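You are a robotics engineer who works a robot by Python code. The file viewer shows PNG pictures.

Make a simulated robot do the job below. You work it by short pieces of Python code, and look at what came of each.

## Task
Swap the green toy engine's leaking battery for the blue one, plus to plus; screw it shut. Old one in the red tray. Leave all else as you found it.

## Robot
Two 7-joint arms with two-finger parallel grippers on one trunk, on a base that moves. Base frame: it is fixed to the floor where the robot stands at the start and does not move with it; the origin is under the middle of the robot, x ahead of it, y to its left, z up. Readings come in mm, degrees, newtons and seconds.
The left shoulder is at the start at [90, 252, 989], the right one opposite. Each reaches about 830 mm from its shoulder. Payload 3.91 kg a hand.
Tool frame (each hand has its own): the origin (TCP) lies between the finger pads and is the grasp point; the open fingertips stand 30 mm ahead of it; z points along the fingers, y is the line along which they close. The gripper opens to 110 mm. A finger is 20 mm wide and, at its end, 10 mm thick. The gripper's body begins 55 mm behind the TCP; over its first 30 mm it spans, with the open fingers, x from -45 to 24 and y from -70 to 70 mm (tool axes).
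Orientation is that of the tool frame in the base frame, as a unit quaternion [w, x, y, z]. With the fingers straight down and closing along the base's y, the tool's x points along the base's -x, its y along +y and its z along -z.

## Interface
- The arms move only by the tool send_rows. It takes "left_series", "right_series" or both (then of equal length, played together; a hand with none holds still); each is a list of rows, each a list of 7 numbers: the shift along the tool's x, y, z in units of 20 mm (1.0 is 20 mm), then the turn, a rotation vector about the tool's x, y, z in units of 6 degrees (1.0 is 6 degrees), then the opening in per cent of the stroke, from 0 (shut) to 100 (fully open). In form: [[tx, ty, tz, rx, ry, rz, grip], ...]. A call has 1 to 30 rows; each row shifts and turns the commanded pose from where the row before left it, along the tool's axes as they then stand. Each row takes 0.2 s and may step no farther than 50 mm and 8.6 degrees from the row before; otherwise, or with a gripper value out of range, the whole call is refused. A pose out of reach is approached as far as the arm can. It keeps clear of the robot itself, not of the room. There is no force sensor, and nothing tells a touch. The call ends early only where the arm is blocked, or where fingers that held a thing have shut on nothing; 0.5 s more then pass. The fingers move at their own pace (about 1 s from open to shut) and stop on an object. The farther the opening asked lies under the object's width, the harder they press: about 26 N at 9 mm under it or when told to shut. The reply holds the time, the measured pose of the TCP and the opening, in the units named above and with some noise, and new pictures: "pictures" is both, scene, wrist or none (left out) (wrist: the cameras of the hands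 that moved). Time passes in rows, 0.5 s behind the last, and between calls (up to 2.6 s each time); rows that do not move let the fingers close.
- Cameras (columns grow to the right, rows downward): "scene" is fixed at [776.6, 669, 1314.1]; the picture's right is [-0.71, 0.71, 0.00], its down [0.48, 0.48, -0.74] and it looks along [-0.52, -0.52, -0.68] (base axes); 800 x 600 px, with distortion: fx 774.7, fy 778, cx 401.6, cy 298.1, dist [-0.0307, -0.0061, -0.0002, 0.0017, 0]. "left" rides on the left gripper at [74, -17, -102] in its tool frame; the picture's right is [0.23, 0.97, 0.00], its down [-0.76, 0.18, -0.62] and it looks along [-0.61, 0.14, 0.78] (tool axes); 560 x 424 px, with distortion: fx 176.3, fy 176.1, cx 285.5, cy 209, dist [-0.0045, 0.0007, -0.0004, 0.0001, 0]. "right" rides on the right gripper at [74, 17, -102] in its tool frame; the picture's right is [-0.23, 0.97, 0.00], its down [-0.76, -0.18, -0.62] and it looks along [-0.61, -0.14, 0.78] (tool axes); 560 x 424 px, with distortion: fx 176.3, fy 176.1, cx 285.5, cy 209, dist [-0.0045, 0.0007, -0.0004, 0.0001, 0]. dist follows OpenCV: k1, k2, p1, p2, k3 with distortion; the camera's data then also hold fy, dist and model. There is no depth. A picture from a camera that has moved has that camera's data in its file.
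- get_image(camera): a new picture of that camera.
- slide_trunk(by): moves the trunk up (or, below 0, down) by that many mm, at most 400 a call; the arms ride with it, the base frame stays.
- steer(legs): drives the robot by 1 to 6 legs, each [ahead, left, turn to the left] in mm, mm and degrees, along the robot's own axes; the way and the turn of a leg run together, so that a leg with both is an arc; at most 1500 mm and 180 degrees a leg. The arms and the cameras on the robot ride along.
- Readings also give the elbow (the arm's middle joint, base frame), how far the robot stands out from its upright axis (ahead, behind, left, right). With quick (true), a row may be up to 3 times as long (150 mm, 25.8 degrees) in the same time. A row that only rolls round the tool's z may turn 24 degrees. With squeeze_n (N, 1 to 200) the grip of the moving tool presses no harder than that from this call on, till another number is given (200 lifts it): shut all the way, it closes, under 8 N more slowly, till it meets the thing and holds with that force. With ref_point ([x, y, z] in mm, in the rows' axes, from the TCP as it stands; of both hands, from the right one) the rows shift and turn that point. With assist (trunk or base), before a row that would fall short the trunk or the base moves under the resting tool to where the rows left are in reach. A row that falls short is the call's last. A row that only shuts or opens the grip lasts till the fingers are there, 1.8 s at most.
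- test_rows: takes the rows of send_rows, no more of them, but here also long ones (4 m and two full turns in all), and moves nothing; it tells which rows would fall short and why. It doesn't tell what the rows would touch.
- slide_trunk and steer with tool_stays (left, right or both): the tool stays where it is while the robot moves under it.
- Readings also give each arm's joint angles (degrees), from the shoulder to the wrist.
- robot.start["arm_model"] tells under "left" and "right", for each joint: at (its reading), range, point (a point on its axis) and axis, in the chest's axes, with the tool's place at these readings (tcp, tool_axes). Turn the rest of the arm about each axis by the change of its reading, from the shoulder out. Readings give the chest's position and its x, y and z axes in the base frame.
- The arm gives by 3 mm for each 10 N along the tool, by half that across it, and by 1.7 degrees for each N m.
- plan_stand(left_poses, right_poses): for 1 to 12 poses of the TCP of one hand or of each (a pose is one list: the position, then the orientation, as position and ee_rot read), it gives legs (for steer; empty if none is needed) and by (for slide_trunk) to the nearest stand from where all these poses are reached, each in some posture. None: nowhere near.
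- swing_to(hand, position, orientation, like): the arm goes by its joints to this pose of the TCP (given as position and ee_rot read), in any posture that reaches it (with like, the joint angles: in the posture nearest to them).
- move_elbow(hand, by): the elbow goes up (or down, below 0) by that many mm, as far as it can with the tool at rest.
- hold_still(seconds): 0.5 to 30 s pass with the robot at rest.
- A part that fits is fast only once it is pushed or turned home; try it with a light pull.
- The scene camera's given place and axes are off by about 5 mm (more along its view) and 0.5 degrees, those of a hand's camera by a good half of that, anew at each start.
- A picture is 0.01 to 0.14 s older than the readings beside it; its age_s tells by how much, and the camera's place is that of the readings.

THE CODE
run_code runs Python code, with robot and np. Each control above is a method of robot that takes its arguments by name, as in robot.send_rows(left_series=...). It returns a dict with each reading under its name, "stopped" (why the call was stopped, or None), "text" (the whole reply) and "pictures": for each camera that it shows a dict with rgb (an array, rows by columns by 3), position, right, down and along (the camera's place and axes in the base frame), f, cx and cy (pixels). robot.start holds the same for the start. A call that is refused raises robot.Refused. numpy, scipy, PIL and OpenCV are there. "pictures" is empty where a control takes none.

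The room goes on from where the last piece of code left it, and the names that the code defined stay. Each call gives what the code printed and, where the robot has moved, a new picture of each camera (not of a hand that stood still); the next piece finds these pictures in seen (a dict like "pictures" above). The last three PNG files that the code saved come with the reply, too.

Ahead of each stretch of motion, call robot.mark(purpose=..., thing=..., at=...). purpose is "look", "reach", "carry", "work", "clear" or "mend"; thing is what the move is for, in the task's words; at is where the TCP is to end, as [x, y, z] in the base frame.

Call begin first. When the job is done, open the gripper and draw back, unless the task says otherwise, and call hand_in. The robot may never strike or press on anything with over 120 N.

Request:
begin()

```text
The code runs in /workdir/runs/start0.
t: 0.0
left_position: [313.2, 388.9, 1002.3]
left_ee_rot: [0.0, -0.001, 1.0, 0.0]
left_gripper_width: 110.0
left_joint angles: [61.3, 118.6, 2.7, 129.0, 128.9, -94.8, 34.9]
left_elbow: [48.9, 542.3, 1144.9]
right_position: [365.1, -0.1, 911.1]
right_ee_rot: [0.001, 0.001, 1.0, 0.0]
right_gripper_width: 110.1
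right_joint angles: [120.6, 7.9, -64.0, 115.9, 96.2, -115.2, 108.1]
right_elbow: [421.7, -272.8, 968.4]
trunk travel left (down, up): [-248.0, 267.0]
robot x, y, heading: [-0.3, 1.2, -0.2]
stands out: [484.0, 321.0, 624.0, 345.0]
chest position: [72.9, -0.3, 1000.4]
chest axes: [[0.8056, 0.0, -0.5924], [0.0, 1.0, 0.0], [0.5924, 0.0, 0.8056]]
at 0 s; pictures: scene, right, left
```

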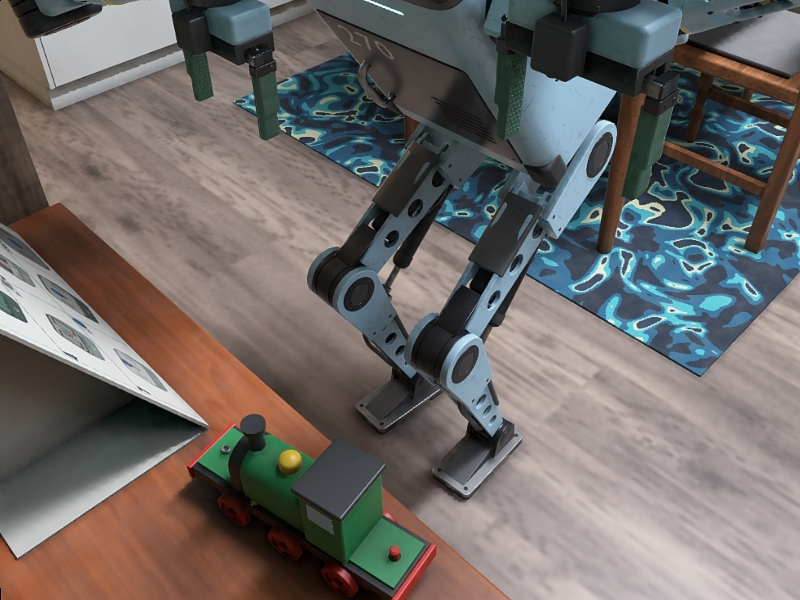

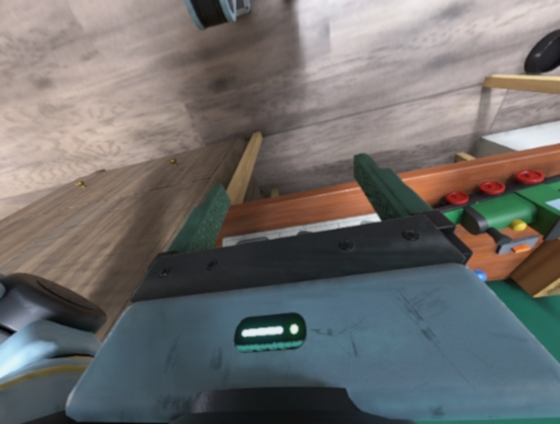

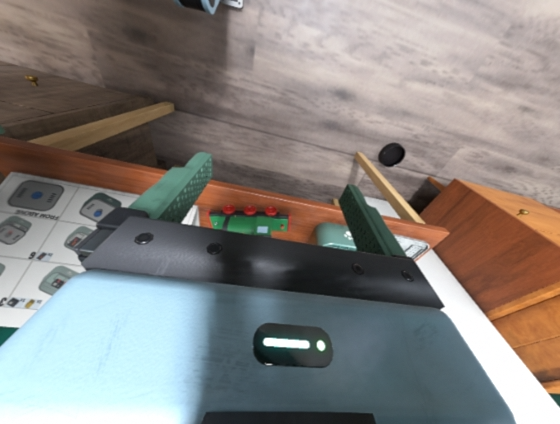

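```python
import cv2, json
from PIL import Image
from scipy.spatial.transform import Rotation as Rot
s=robot.start
print(s.keys())
for k,v in s.items():
    if k not in('pictures','text'): print(k,v)
for c,p in s['pictures'].items():
    print(c,{k:v for k,v in p.items() if k!='rgb'})
def save(p,name,box=None,sc=2):
    im=Image.fromarray(p['rgb'] if isinstance(p,dict) else p)
    if box: im=im.crop(box)
    im=im.resize((int(im.width*sc),int(im.height*sc)),Image.BICUBIC); im.save(name)
P0=s['pictures']
save(P0['scene'],'a.png',(0,200,480,600),2.5)
save(P0['left'],'b.png',None,2.5)
save(P0['right'],'c.png',None,2.5)
```

```text
dict_keys(['stopped', 'text', 't', 'left_position', 'left_ee_rot', 'left_gripper_width', 'left_joint angles', 'left_elbow', 'right_position', 'right_ee_rot', 'right_gripper_width', 'right_joint angles', 'right_elbow', 'trunk travel left (down, up)', 'robot x, y, heading', 'stands out', 'chest position', 'chest axes', 'pictures', 'arm_model'])
stopped None
t 0.0
left_position [313.2, 388.9, 1002.3]
left_ee_rot [0.0, -0.001, 1.0, 0.0]
left_gripper_width 110.0
left_joint angles [61.3, 118.6, 2.7, 129.0, 128.9, -94.8, 34.9]
left_elbow [48.9, 542.3, 1144.9]
right_position [365.1, -0.1, 911.1]
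right_ee_rot [0.001, 0.001, 1.0, 0.0]
right_gripper_width 110.1
right_joint angles [120.6, 7.9, -64.0, 115.9, 96.2, -115.2, 108.1]
right_elbow [421.7, -272.8, 968.4]
trunk travel left (down, up) [-248.0, 267.0]
robot x, y, heading [-0.3, 1.2, -0.2]
stands out [484.0, 321.0, 624.0, 345.0]
chest position [72.9, -0.3, 1000.4]
chest axes [[0.8056, 0.0, -0.5924], [0.0, 1.0, 0.0], [0.5924, 0.0, 0.8056]]
arm_model {'left': {'at': [61.3, 118.62, 2.66, 129.0, 128.93, -94.78, 34.87], 'range': [[-66.0, 170.0], [-23.0, 147.0], [-147.0, 147.0], [2.0, 144.0], [-164.0, 164.0], [-115.0, 115.0], [-172.0, 172.0]], 'point': [[20.0, 182.0, 0.0], [20.0, 252.0, 0.0], [-22.0, 339.6, 23.0], [-106.5, 543.5, 103.4], [-48.0, 507.5, 179.9], [79.3, 388.5, 295.1], [111.9, 388.5, 250.8]], 'axis': [[0.0, -1.0, 0.0], [0.4802, 0.0, 0.8772], [0.4202, -0.8778, -0.23], [0.7914, 0.4785, -0.3804], [-0.6094, 0.5696, -0.5515], [-0.4606, -0.8205, -0.3386], [-0.5924, 0.0001, 0.8057]], 'slides': [False, False, False, False, False, False, False], 'tcp': [191.8, 388.5, 142.0], 'tool_axes': [[-0.8057, -0.0001, -0.5924], [-0.0001, 1.0, -0.0001], [0.5924, -0.0001, -0.8057]]}, 'right': {'at': [120.61, 7.92, -63.97, 115.88, 96.15, -115.16, 108.08], 'range': [[-66.0, 170.0], [-23.0, 147.0], [-147.0, 147.0], [2.0, 144.0], [-164.0, 164.0], [-115.0, 115.0], [-172.0, 172.0]], 'point': [[20.0, -182.0, 0.0], [20.0, -252.0, 0.0], [105.1, -265.8, 50.3], [300.2, -271.2, 181.1], [274.8, -178.6, 217.8], [175.1, 1.2, 254.6], [207.6, 1.2, 210.3]], 'axis': [[0.0, -1.0, 0.0], [0.5092, 0.0, -0.8607], [0.8525, -0.1378, 0.5043], [-0.5096, -0.4346, 0.7426], [-0.4772, 0.8609, 0.1764], [0.7665, 0.3095, 0.5628], [0.592, -0.0005, -0.806]], 'slides': [False, False, False, False, False, False, False], 'tcp': [287.6, 1.1, 101.5], 'tool_axes': [[-0.806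, 0.0008, -0.592], [0.001, 1.0, 0.0001], [0.592, -0.0005, -0.806]]}}
scene {'position': array([ 776.6,  669. , 1314.1]), 'right': array([-0.7061,  0.7081,  0.    ]), 'down': array([ 0.4794,  0.478 , -0.736 ]), 'along': array([-0.5212, -0.5197, -0.677 ]), 'f': 774.7, 'cx': 401.6, 'cy': 298.1, 'fy': 778.0, 'dist': array([-0.0307, -0.0061, -0.0002,  0.0017,  0.    ]), 'model': 'radial', 'age_s': 0.044}
right {'position': array([ 292.9,   19.4, 1015.6]), 'right': array([ 0.2274,  0.9738, -0.001 ]), 'down': array([ 0.7617, -0.1772,  0.6233]), 'along': array([ 0.6068, -0.1425, -0.782 ]), 'f': 176.3, 'cx': 285.5, 'cy': 209.0, 'fy': 176.1, 'dist': array([-0.0045,  0.0007, -0.0004,  0.0001,  0.    ]), 'model': 'radial', 'age_s': 0.045}
left {'position': array([ 238.6,  372.1, 1105.5]), 'right': array([-2.255e-01,  9.742e-01,  2.000e-04]), 'down': array([0.7622, 0.1762, 0.6229]), 'along': array([ 0.6068,  0.1405, -0.7823]), 'f': 176.3, 'cx': 285.5, 'cy': 209.0, 'fy': 176.1, 'dist': array([-0.0045,  0.0007, -0.0004,  0.0001,  0.    ]), 'model': 'radial', 'age_s': 0.025}
at 0 s; pictures: a.png, b.png, c.png
```

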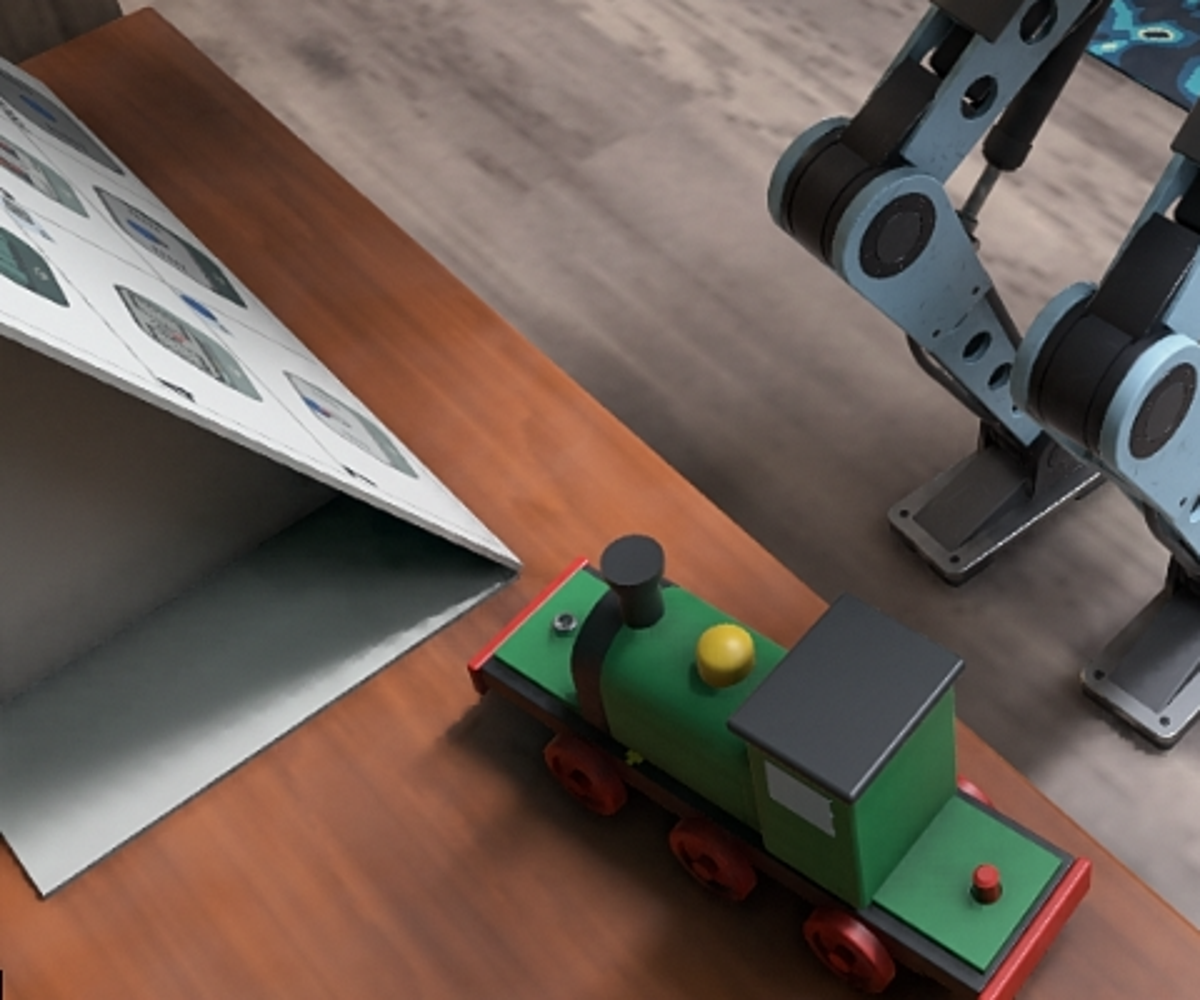

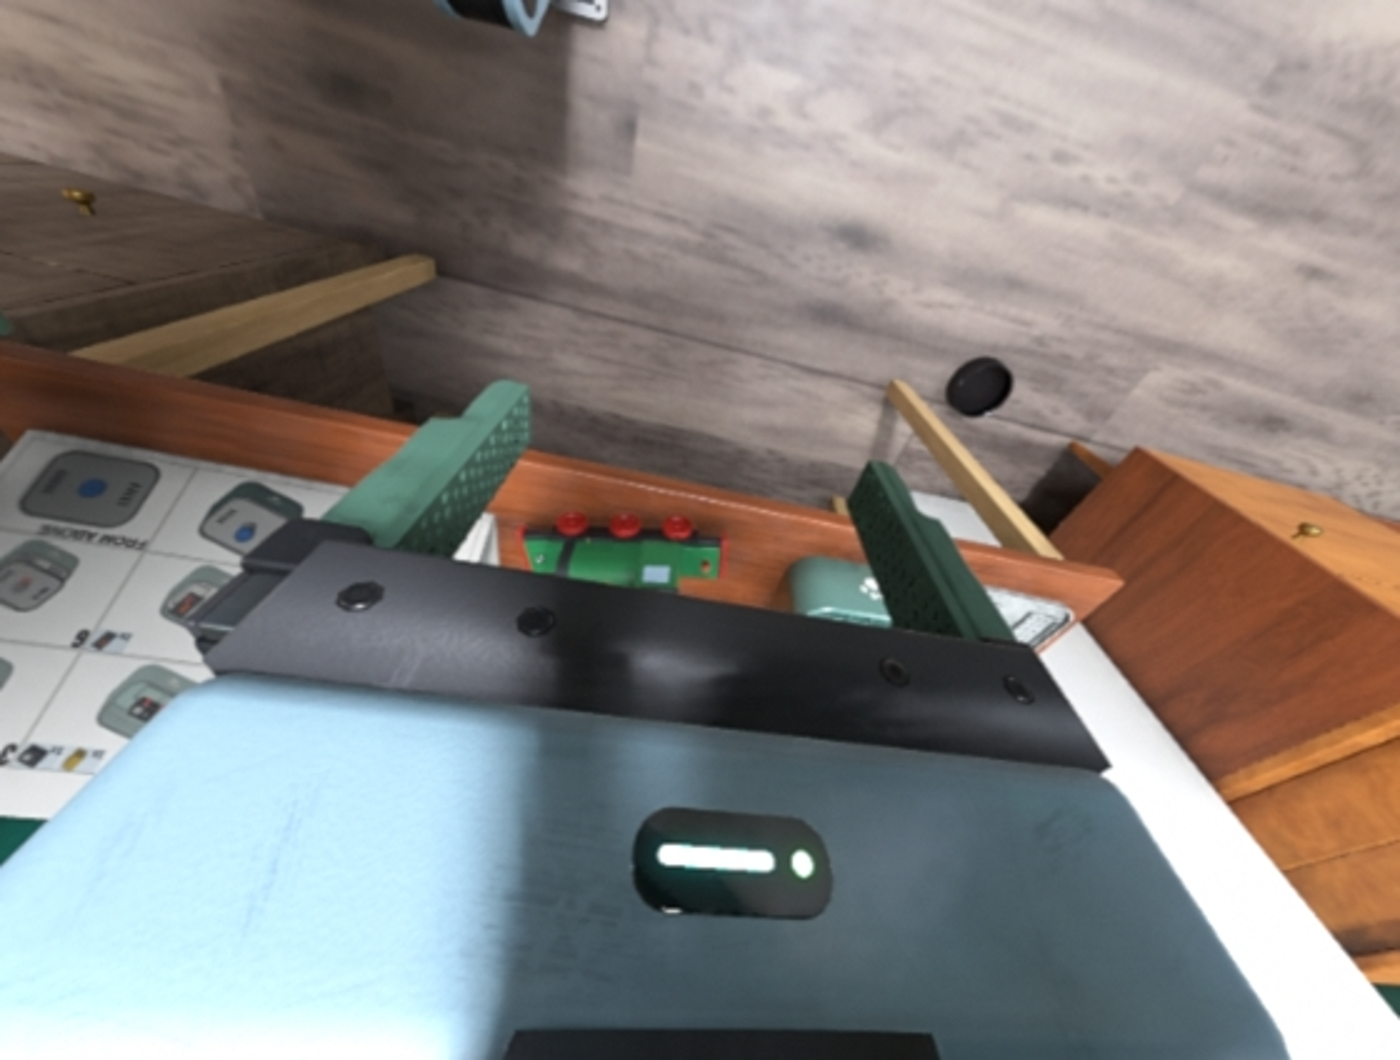

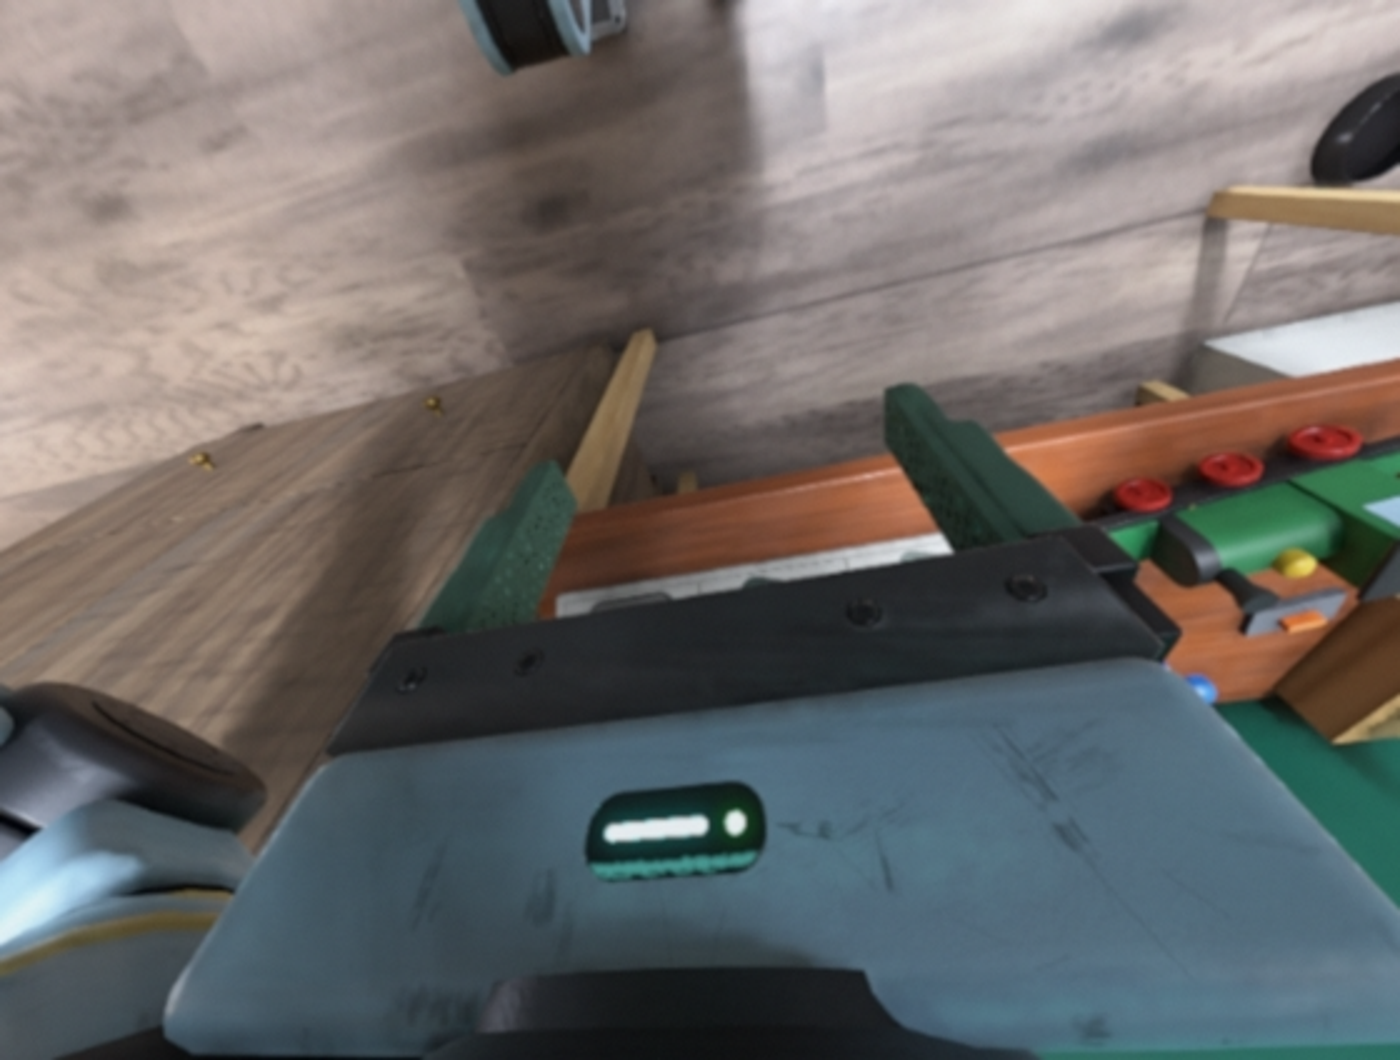

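```python
def ray(p,uv):
    K=np.array([[p['f'],0,p['cx']],[0,p.get('fy',p['f']),p['cy']],[0,0,1.]])
    x=cv2.undistortPoints(np.array([[uv]],float),K,np.array(p['dist'],float)).ravel()
    d=x[0]*np.array(p['right'])+x[1]*np.array(p['down'])+np.array(p['along'])
    return np.array(p['position'],float),d/np.linalg.norm(d)
def onz(p,uv,z):
    o,d=ray(p,uv); return o+d*(z-o[2])/d[2]
def proj(p,X):
    X=np.atleast_2d(np.array(X,float))-p['position']
    Y=np.c_[X@p['right'],X@p['down'],X@p['along']]
    K=np.array([[p['f'],0,p['cx']],[0,p.get('fy',p['f']),p['cy']],[0,0,1.]])
    return cv2.projectPoints(Y,np.zeros(3),np.zeros(3),K,np.array(p['dist'],float))[0].reshape(-1,2)
def tri(*obs):
    A=np.zeros((3,3));b=np.zeros(3);L=[]
    for p,uv in obs:
        o,d=ray(p,uv);M=np.eye(3)-np.outer(d,d);A+=M;b+=M@o;L.append((o,M))
    X=np.linalg.solve(A,b)
    return X.round(1),[round(float(np.linalg.norm(M@(X-o))),1) for o,M in L]
np.set_printoptions(suppress=True,precision=3,linewidth=160)
S0,L0,R0=P0['scene'],P0['left'],P0['right']
print('screw',tri((S0,(225.5,449)),(L0,(215.5,223.5))))
print('button',tri((S0,(394.5,551)),(L0,(282,227))))
print('dome',tri((S0,(290,461)),(R0,(518,225))))
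def stack(cam,n=8):
    ps=[]
    for i in range(n):
        r=robot.get_image(camera=cam)
        p=r['pictures'][cam] if 'pictures' in r else r
        ps.append(p)
    q=dict(ps[-1]); q['rgb']=np.clip(np.mean([p['rgb'].astype(float) for p in ps],0)+.5,0,255).astype(np.uint8)
    for k in('position','right','down','along'): q[k]=np.mean([p[k] for p in ps],0)
    return q
r=robot.get_image(camera='scene'); print(r.keys(), r.get('t'))
save(S0,'a.png',(175,400,455,600),5)
save(R0,'b.png',(420,150,560,310),7)
save(L0,'c.png',(170,170,460,270),5)
```

```text
screw (array([596.2, 265.7, 758.3]), [3.9, 3.9])
button (array([563.3, 442.2, 764.1]), [4.7, 4.7])
dome (array([580. , 349.6, 803.5]), [1.4, 1.4])
dict_keys(['stopped', 'text', 'taken', 'pictures']) None
at 0 s; pictures: a.png, b.png, c.png
```

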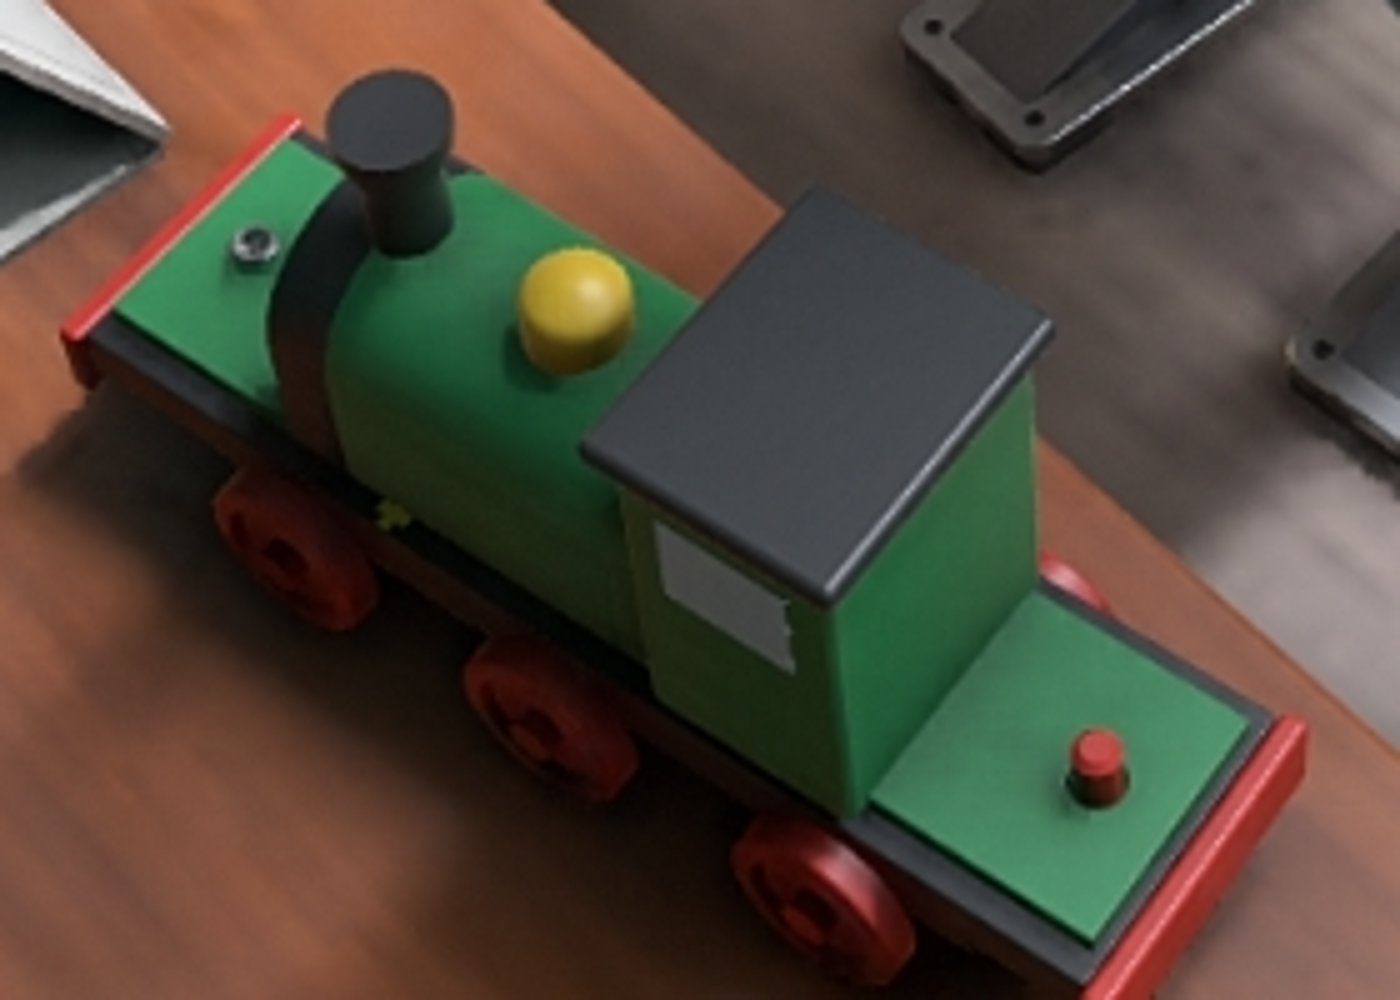

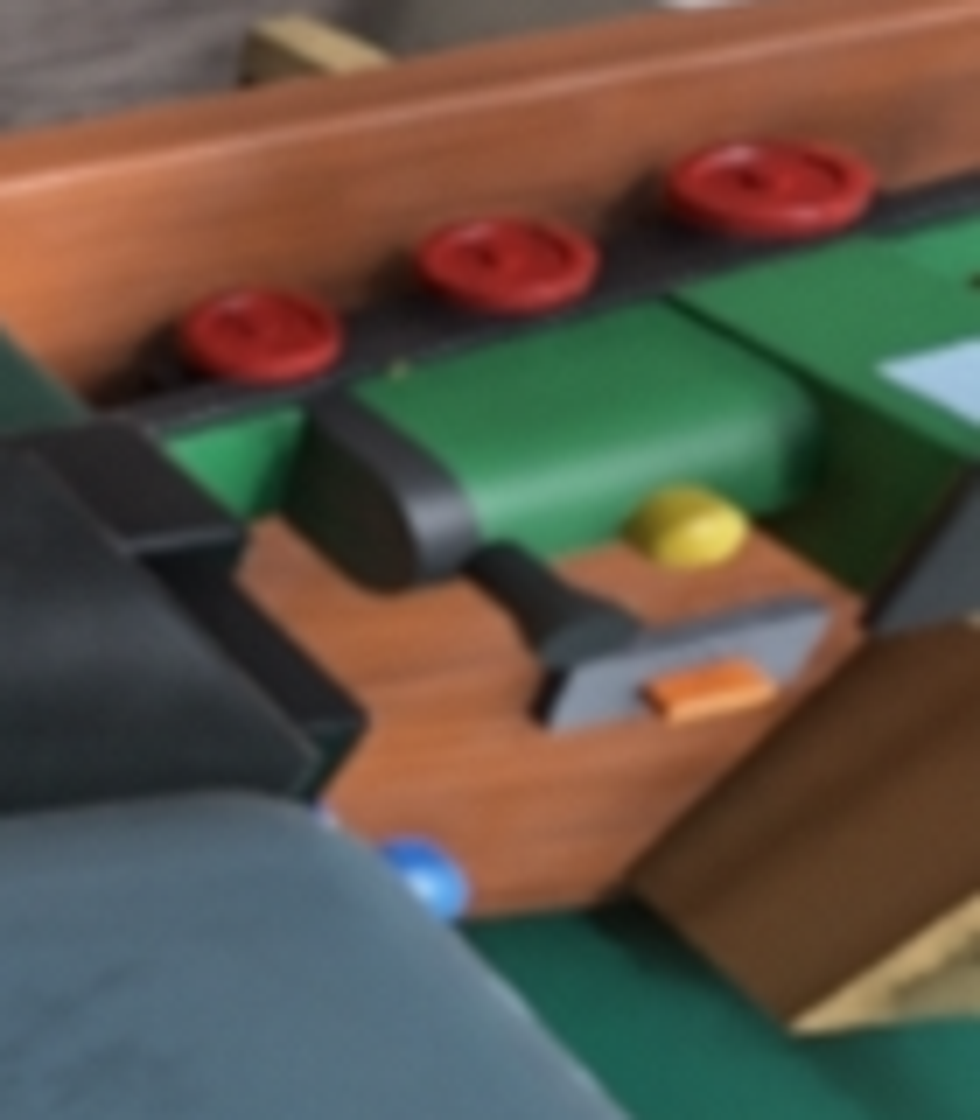

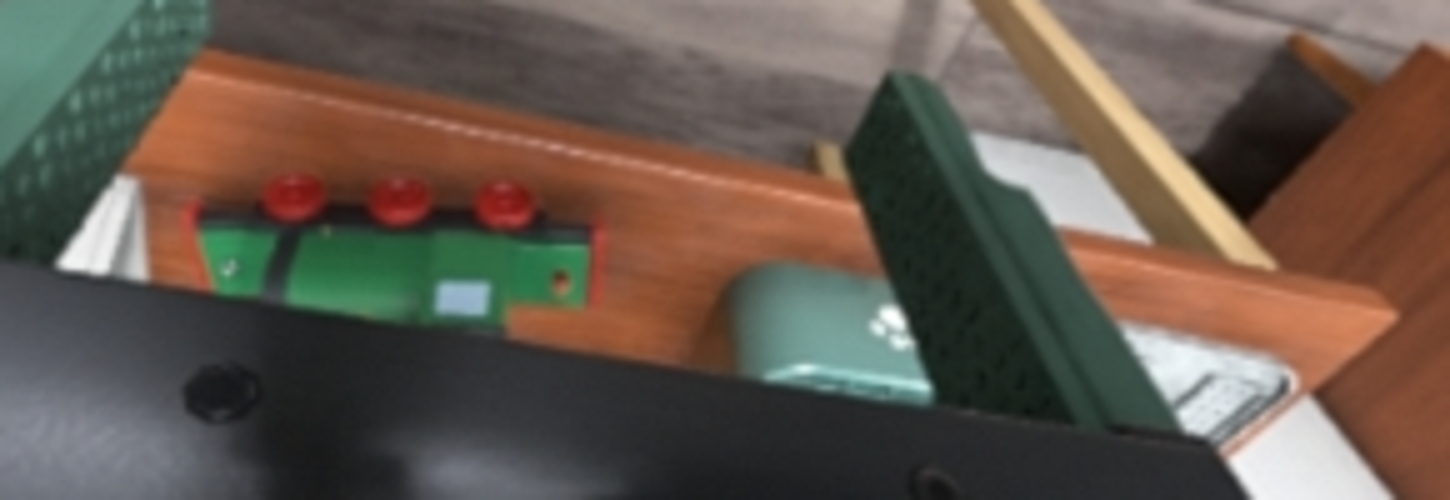

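```python
def q2R(q): return Rot.from_quat([q[1],q[2],q[3],q[0]]).as_matrix()
def R2q(R):
    q=Rot.from_matrix(R).as_quat(); return [float(q[3]),float(q[0]),float(q[1]),float(q[2])]
def Rz(a): return Rot.from_euler('z',a,degrees=True).as_matrix()
def Ry(a): return Rot.from_euler('y',a,degrees=True).as_matrix()
def Rx(a): return Rot.from_euler('x',a,degrees=True).as_matrix()
DOWN=np.diag([-1.,1,-1])
def ori(yaw=0,tilt=0): return Rz(yaw)@Ry(-tilt)@DOWN   # tilt>0: fingers point ahead
last=robot.start
CMD={h:[np.array(last[h+'_position'],float),q2R(last[h+'_ee_rot']),100.] for h in('left','right')}
def sync(h,r=None):
    r=r or last
    CMD[h][0]=np.array(r[h+'_position'],float);CMD[h][1]=q2R(r[h+'_ee_rot'])
def plan(h,wps,step=35,astep=7.5):
    p,R,g=CMD[h]; poses=[]
    for w in wps:
        p1=p if w[0] is None else np.array(w[0],float); R1=R if w[1] is None else w[1]; g1=g if w[2] is None else w[2]
        st=w[3] if len(w)>3 else step
        rv=Rot.from_matrix(R.T@R1).as_rotvec()
        n=int(max(1,np.ceil(np.linalg.norm(p1-p)/st-1e-6),np.ceil(np.degrees(np.linalg.norm(rv))/astep-1e-6)))
        for i in range(1,n+1):
            t=i/n; poses.append((p+(p1-p)*t,R@Rot.from_rotvec(rv*t).as_matrix(),g+(g1-g)*t))
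        p,R,g=p1,R1,g1
    return poses
def torows(h,poses):
    p,R,g=CMD[h];rows=[]
    for p1,R1,g1 in poses:
        t=R.T@(p1-p)/20; r=np.degrees(Rot.from_matrix(R.T@R1).as_rotvec())/6
        rows.append([round(float(v),6) for v in(*t,*r,g1)]); p,R=p1,R1
    return rows
def rep(r,hs=('left','right')):
    print('t',r.get('t'),'stopped',r['stopped'])
    for h in hs:
        e=np.array(r[h+'_position'])-CMD[h][0]; er=np.degrees(Rot.from_matrix(q2R(r[h+'_ee_rot'])@CMD[h][1].T).as_rotvec())
        print(h,r[h+'_position'],'err',e.round(1),er.round(1),'w',r[h+'_gripper_width'],'J',r[h+'_joint angles'],'elb',r[h+'_elbow'])
def play(P,**kw):
    global last
    n=max(len(v) for v in P.values())
    for h in P: P[h]=list(P[h])+[P[h][-1]]*(n-len(P[h]))
    for i in range(0,n,30):
        a={h+'_series':torows(h,P[h][i:i+30]) for h in P}
        last=robot.send_rows(**a,**kw)
        for h in P: CMD[h]=list(P[h][min(i+29,n-1)])
        if last['stopped']: print(last['text']);break
    rep(last,P.keys()); return last
def go(h,wps,step=35,astep=7.5,**kw): return play({h:plan(h,wps,step,astep)},**kw)
def test(h,wps,step=45,astep=8.4):
    print(robot.test_rows(**{h+'_series':torows(h,plan(h,wps,step,astep))})['text'])
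for uv in[(208,427),(17,558),(59,203),(510,598),(330,440)]: print(uv,onz(S0,uv,715))
test('left',[([440,400,1020],ori(0,30),100)])
robot.mark(purpose='look',thing='table with the toy engine, battery, tray and screwdriver',at=[440,400,1020])
r=go('left',[([440,400,1020],ori(0,30),100)],step=25,astep=6)
```

```text
(208, 427) [578.577 205.909 715.   ]
(17, 558) [774.811 206.818 715.   ]
(59, 203) [ 505.69  -245.153  715.   ]
(510, 598) [506.031 522.611 715.   ]
(330, 440) [504.77  301.354 715.   ]
every row is in reach
t 1.7 stopped None
left [438.1, 400.6, 1018.5] err [-1.9  0.6 -1.5] [-0.  -0.1  0.1] w 110.0 J [52.0, 114.7, 8.9, 124.4, 106.6, -71.4, 36.8] elb [81.0, 550.3, 1135.1]
at 2 s; pictures: scene, left
```

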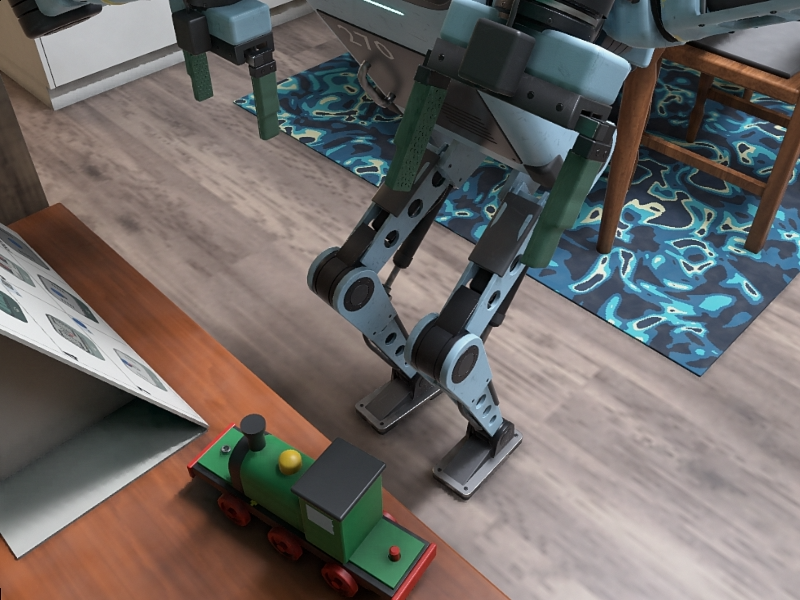

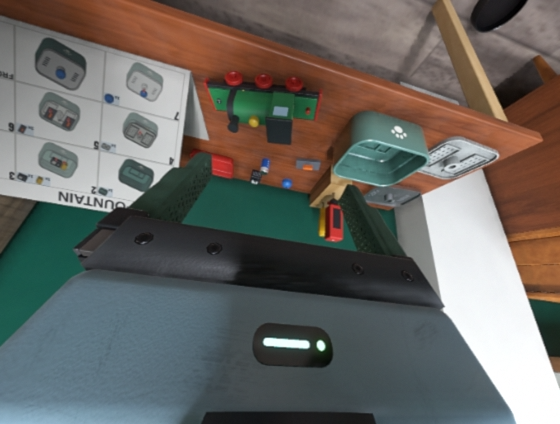

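```python
L1=stack('left',10)
def view(p,name,box=None,sc=5,flip=False,grid=20,pts=None,gamma=1):
    from PIL import ImageDraw
    a=p['rgb'];
    if gamma!=1: a=(255*(a/255.)**gamma).astype(np.uint8)
    box=box or (0,0,a.shape[1],a.shape[0])
    im=Image.fromarray(a).crop(box); im=im.resize((int(im.width*sc),int(im.height*sc)),Image.LANCZOS)
    if flip: im=im.rotate(180)
    d=ImageDraw.Draw(im)
    def T(u,v):
        x,y=(u-box[0]+.5)*sc,(v-box[1]+.5)*sc
        return (im.width-x,im.height-y) if flip else (x,y)
    if grid:
        for u in range(-(-box[0]//grid)*grid,box[2],grid):
            x,_=T(u,0); d.line([x,0,x,10],fill='yellow'); d.text((x+2,10),str(u),fill='yellow')
            for v in range(-(-box[1]//grid)*grid,box[3],grid):
                x,y=T(u,v); d.ellipse([x-1,y-1,x+1,y+1],fill='yellow')
        for v in range(-(-box[1]//grid)*grid,box[3],grid):
            _,y=T(0,v); d.line([0,y,10,y],fill='yellow'); d.text((12,y-5),str(v),fill='yellow')
    if pts is not None:
        for u,v in proj(p,pts):
            x,y=T(u,v); d.line([x-4,y,x+4,y],fill='magenta'); d.line([x,y-4,x,y+4],fill='magenta')
    im.save(name)
view(L1,'a.png',(190,60,440,260),6,True)
view(L1,'b.png',(200,140,360,250),9,True,gamma=.8)
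view(L1,'c.png',(0,0,560,280),2.7,True)
```

```text
at 2 s; pictures: a.png, b.png, c.png
```

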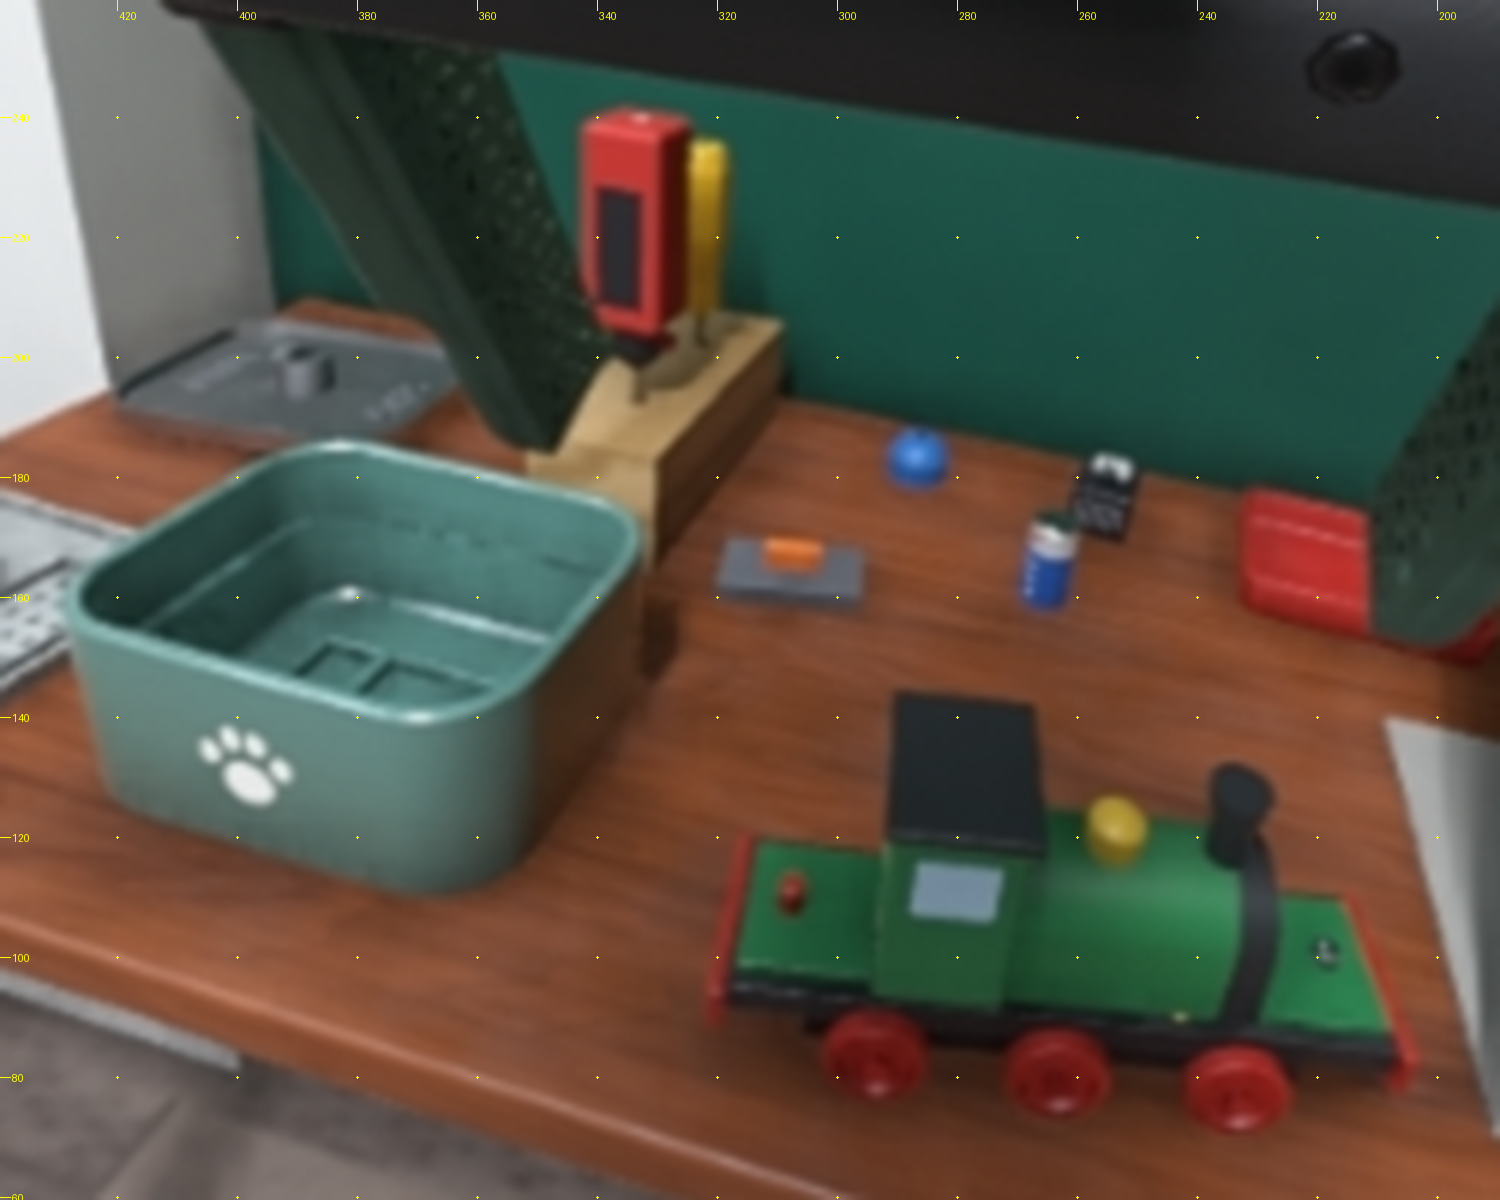

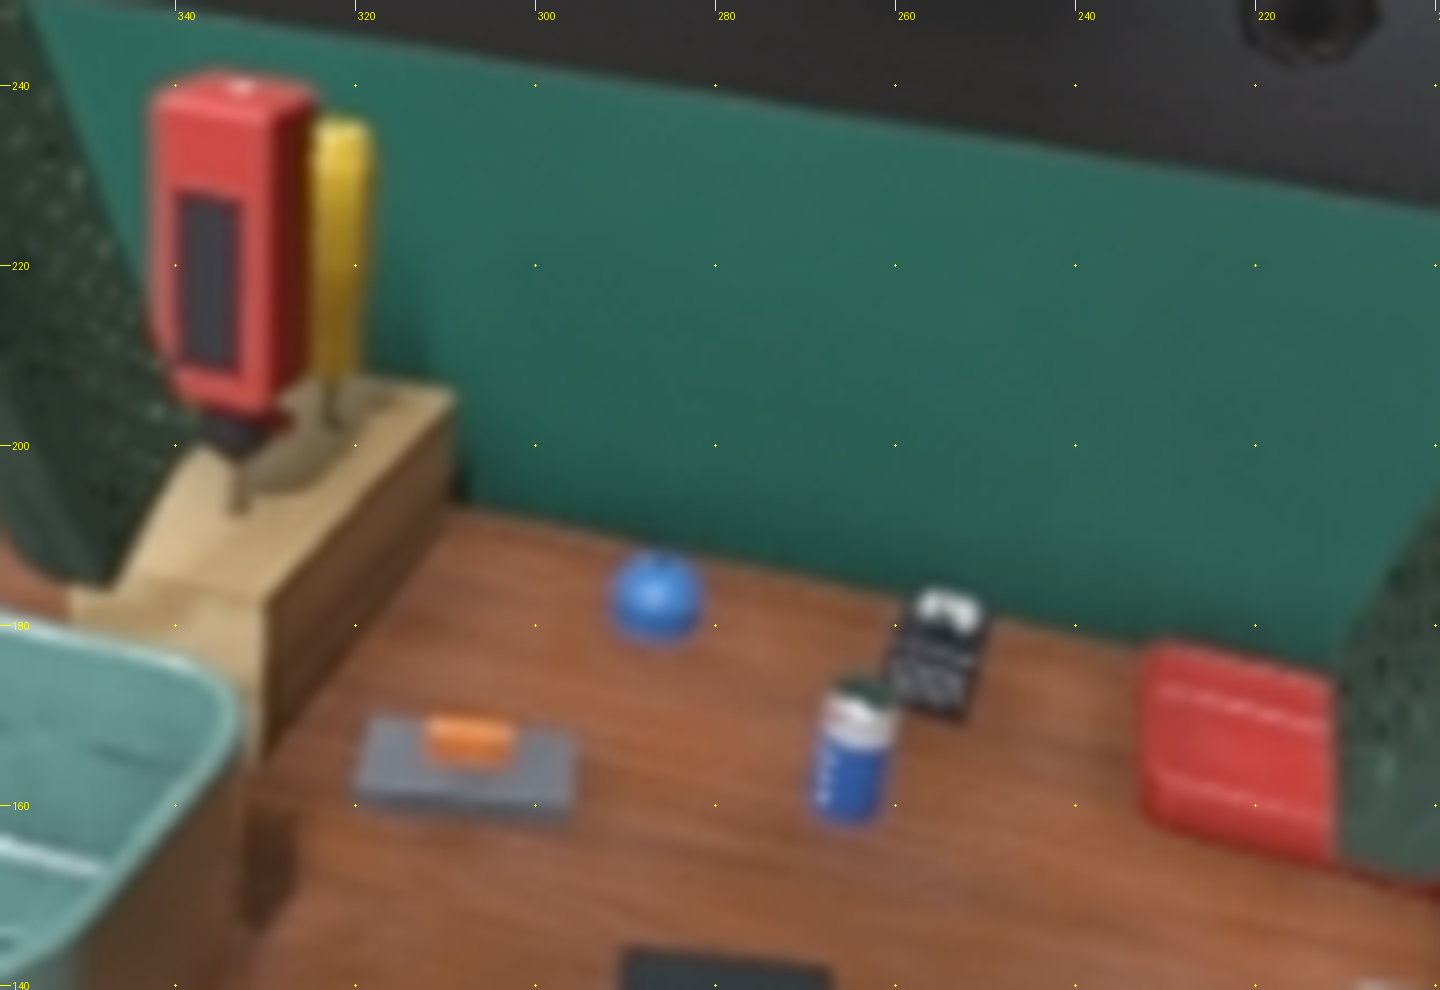

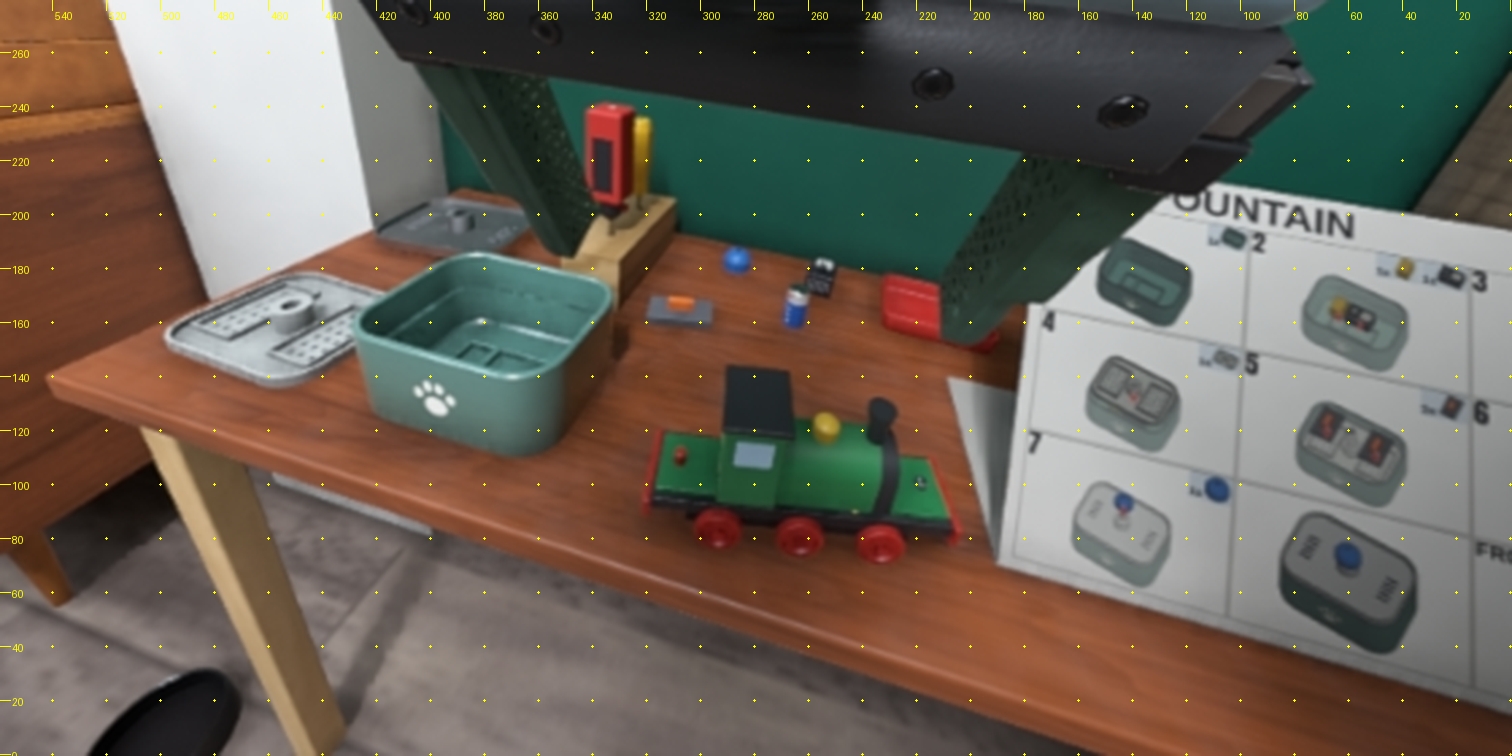

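```python
S1=stack('scene',8)
print('screw',tri((S0,(225.5,449)),(L1,(218.5,101))))
print('peg top',tri((S0,(394.3,550.2)),(L1,(307.5,112.5))))
print('card corner',tri((S0,(208,427)),(L1,(189.5,70))))
print('card back corner',tri((S0,(17,558)),(L1,(208.5,140))))
print('chimney top',tri((S0,(252.8,423.6)),(L1,(232.7,127.7))))
print('roof',tri((S0,(337.5,437)),(L1,(265.3,117.7))),tri((S0,(385.5,464)),(L1,(291.7,120.5))),tri((S0,(340,519)),(L1,(290.5,144.3))),tri((S0,(290.8,489)),(L1,(267,142))))
print('orange',tri((R0,(521,248.5)),(L1,(307.3,167.5))))
print('ball',tri((R0,(479.5,276)),(L1,(286.5,183))))
for n,uv in dict(batt=(265.3,160),tray1=(232,159),tray2=(192,149),tray3=(231,172),blk1=(330,165),blk2=(309,193),wall=(270,185),pump=(256,172),bowl=(352,116),bowl2=(335,148),edge=(300,61)).items(): print(n,onz(L1,uv,718))
```

```text
screw (array([596. , 267.9, 758.1]), [1.9, 1.9])
peg top (array([563.2, 443.7, 765.5]), [3.3, 3.3])
card corner (array([579.3, 205.4, 717.2]), [1.8, 1.8])
card back corner (array([775.2, 202.7, 713.9]), [2.6, 2.6])
chimney top (array([587.3, 310.7, 824. ]), [1.6, 1.6])
roof (array([548.1, 367.5, 823.2]), [2.0, 2.0]) (array([539.7, 411.9, 823.5]), [2.8, 2.8]) (array([595.4, 422.4, 822.6]), [2.5, 2.5]) (array([604.2, 377. , 822.2]), [3.0, 3.0])
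orange (array([762.6, 504.4, 741. ]), [3.1, 3.1])
ball (array([884.3, 463.6, 738.3]), [2.5, 2.5])
batt [807.867 373.468 718.   ]
tray1 [841.879 264.3   718.   ]
tray2 [834.245 138.836 718.   ]
tray3 [926.515 253.97  718.   ]
blk1 [760.617 576.179 718.   ]
blk2 [967.497 575.961 718.   ]
wall [965.996 407.898 718.   ]
pump [890.586 346.911 718.   ]
bowl [582.305 546.556 718.   ]
bowl2 [686.019 556.73  718.   ]
edge [510.377 406.009 718.   ]
at 2 s; pictures: none, as the robot has not moved
```

```python
def onplane(p,uv,ax,val):
    o,d=ray(p,uv); return (o+d*(val-o[ax])/d[ax]).round(1)
print('blk top front right',onplane(L1,(330.3,183),1,576),'back right',onplane(L1,(309,205.5),1,576))
zt=onplane(L1,(330.3,183),1,576)[2]
print('blk top front left',onz(L1,(351.5,184),zt), 'red hole',onz(L1,(333,192.7),zt),'yel hole',onz(L1,(322.3,202),zt))
xr=onz(L1,(333,192.7),zt)[0]
for uv in[(333,199),(333,204),(333,239.5),(342.5,238),(324.5,239),(329,236.5)]: print(uv,onplane(L1,uv,0,xr))
xr=onz(L1,(322.3,202),zt)[0]
for uv in[(322,208),(321,236),(324.5,233),(318.3,233)]: print(uv,onplane(L1,uv,0,xr))
for uv in[(264,173),(268.5,165),(260.8,165)]: print('bat',uv,onplane(L1,uv,0,808))
print('card edge',onplane(S0,(0,331),1,205),onplane(L1,(178,167),1,205))
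o=np.array([579,205,717.]);e=onplane(S0,(0,331),1,205)-o;n=np.cross(e,[0,1,0])
for uv in[(108,211),(0,194)]:
    a,d=ray(L1,uv);print('card top',a+d*((o-a)@n)/(d@n))
print('block from R0',tri((R0,(533,297)),(L1,(309,205.5))),tri((R0,(510,277)),(L1,(309,193))))
view(L1,'a.png',(300,155,365,250),13,True,gamma=.75,grid=10)
view(S1,'b.png',(205,430,250,470),24,grid=10)
view(L1,'c.png',(245,150,285,190),22,True,gamma=.8,grid=10)
```

```text
blk top front right [755.  576.  787.2] back right [954.9 576.  781.1]
blk top front left [736.787 634.36  787.2  ] red hole [807.318 609.619 787.2  ] yel hole [889.112 606.07  787.2  ]
(333, 199) [807.3 610.  810.2]
(333, 204) [807.3 610.2 828. ]
(333, 239.5) [807.3 611.9 943.4]
(342.5, 238) [807.3 642.4 934.1]
(324.5, 239) [807.3 585.3 946.1]
(329, 236.5) [807.3 599.1 936.4]
(322, 208) [889.1 605.8 811.5]
(321, 236) [889.1 606.3 916.5]
(324.5, 233) [889.1 618.7 903.8]
(318.3, 233) [889.1 596.1 907.5]
bat (264, 173) [808.  377.1 767.1]
bat (268.5, 165) [808.  386.5 734.2]
bat (260.8, 165) [808.  362.5 740.4]
card edge [707.1 205.  936.5] [670.5 205.  881.6]
card top [733.118  78.42  981.082]
card top [ 733.391 -108.67   981.549]
block from R0 (array([922.3, 566.8, 793.3]), [2.7, 2.7]) (array([925.8, 565.1, 734.9]), [5.3, 5.3])
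at 2 s; pictures: a.png, b.png, c.png
```

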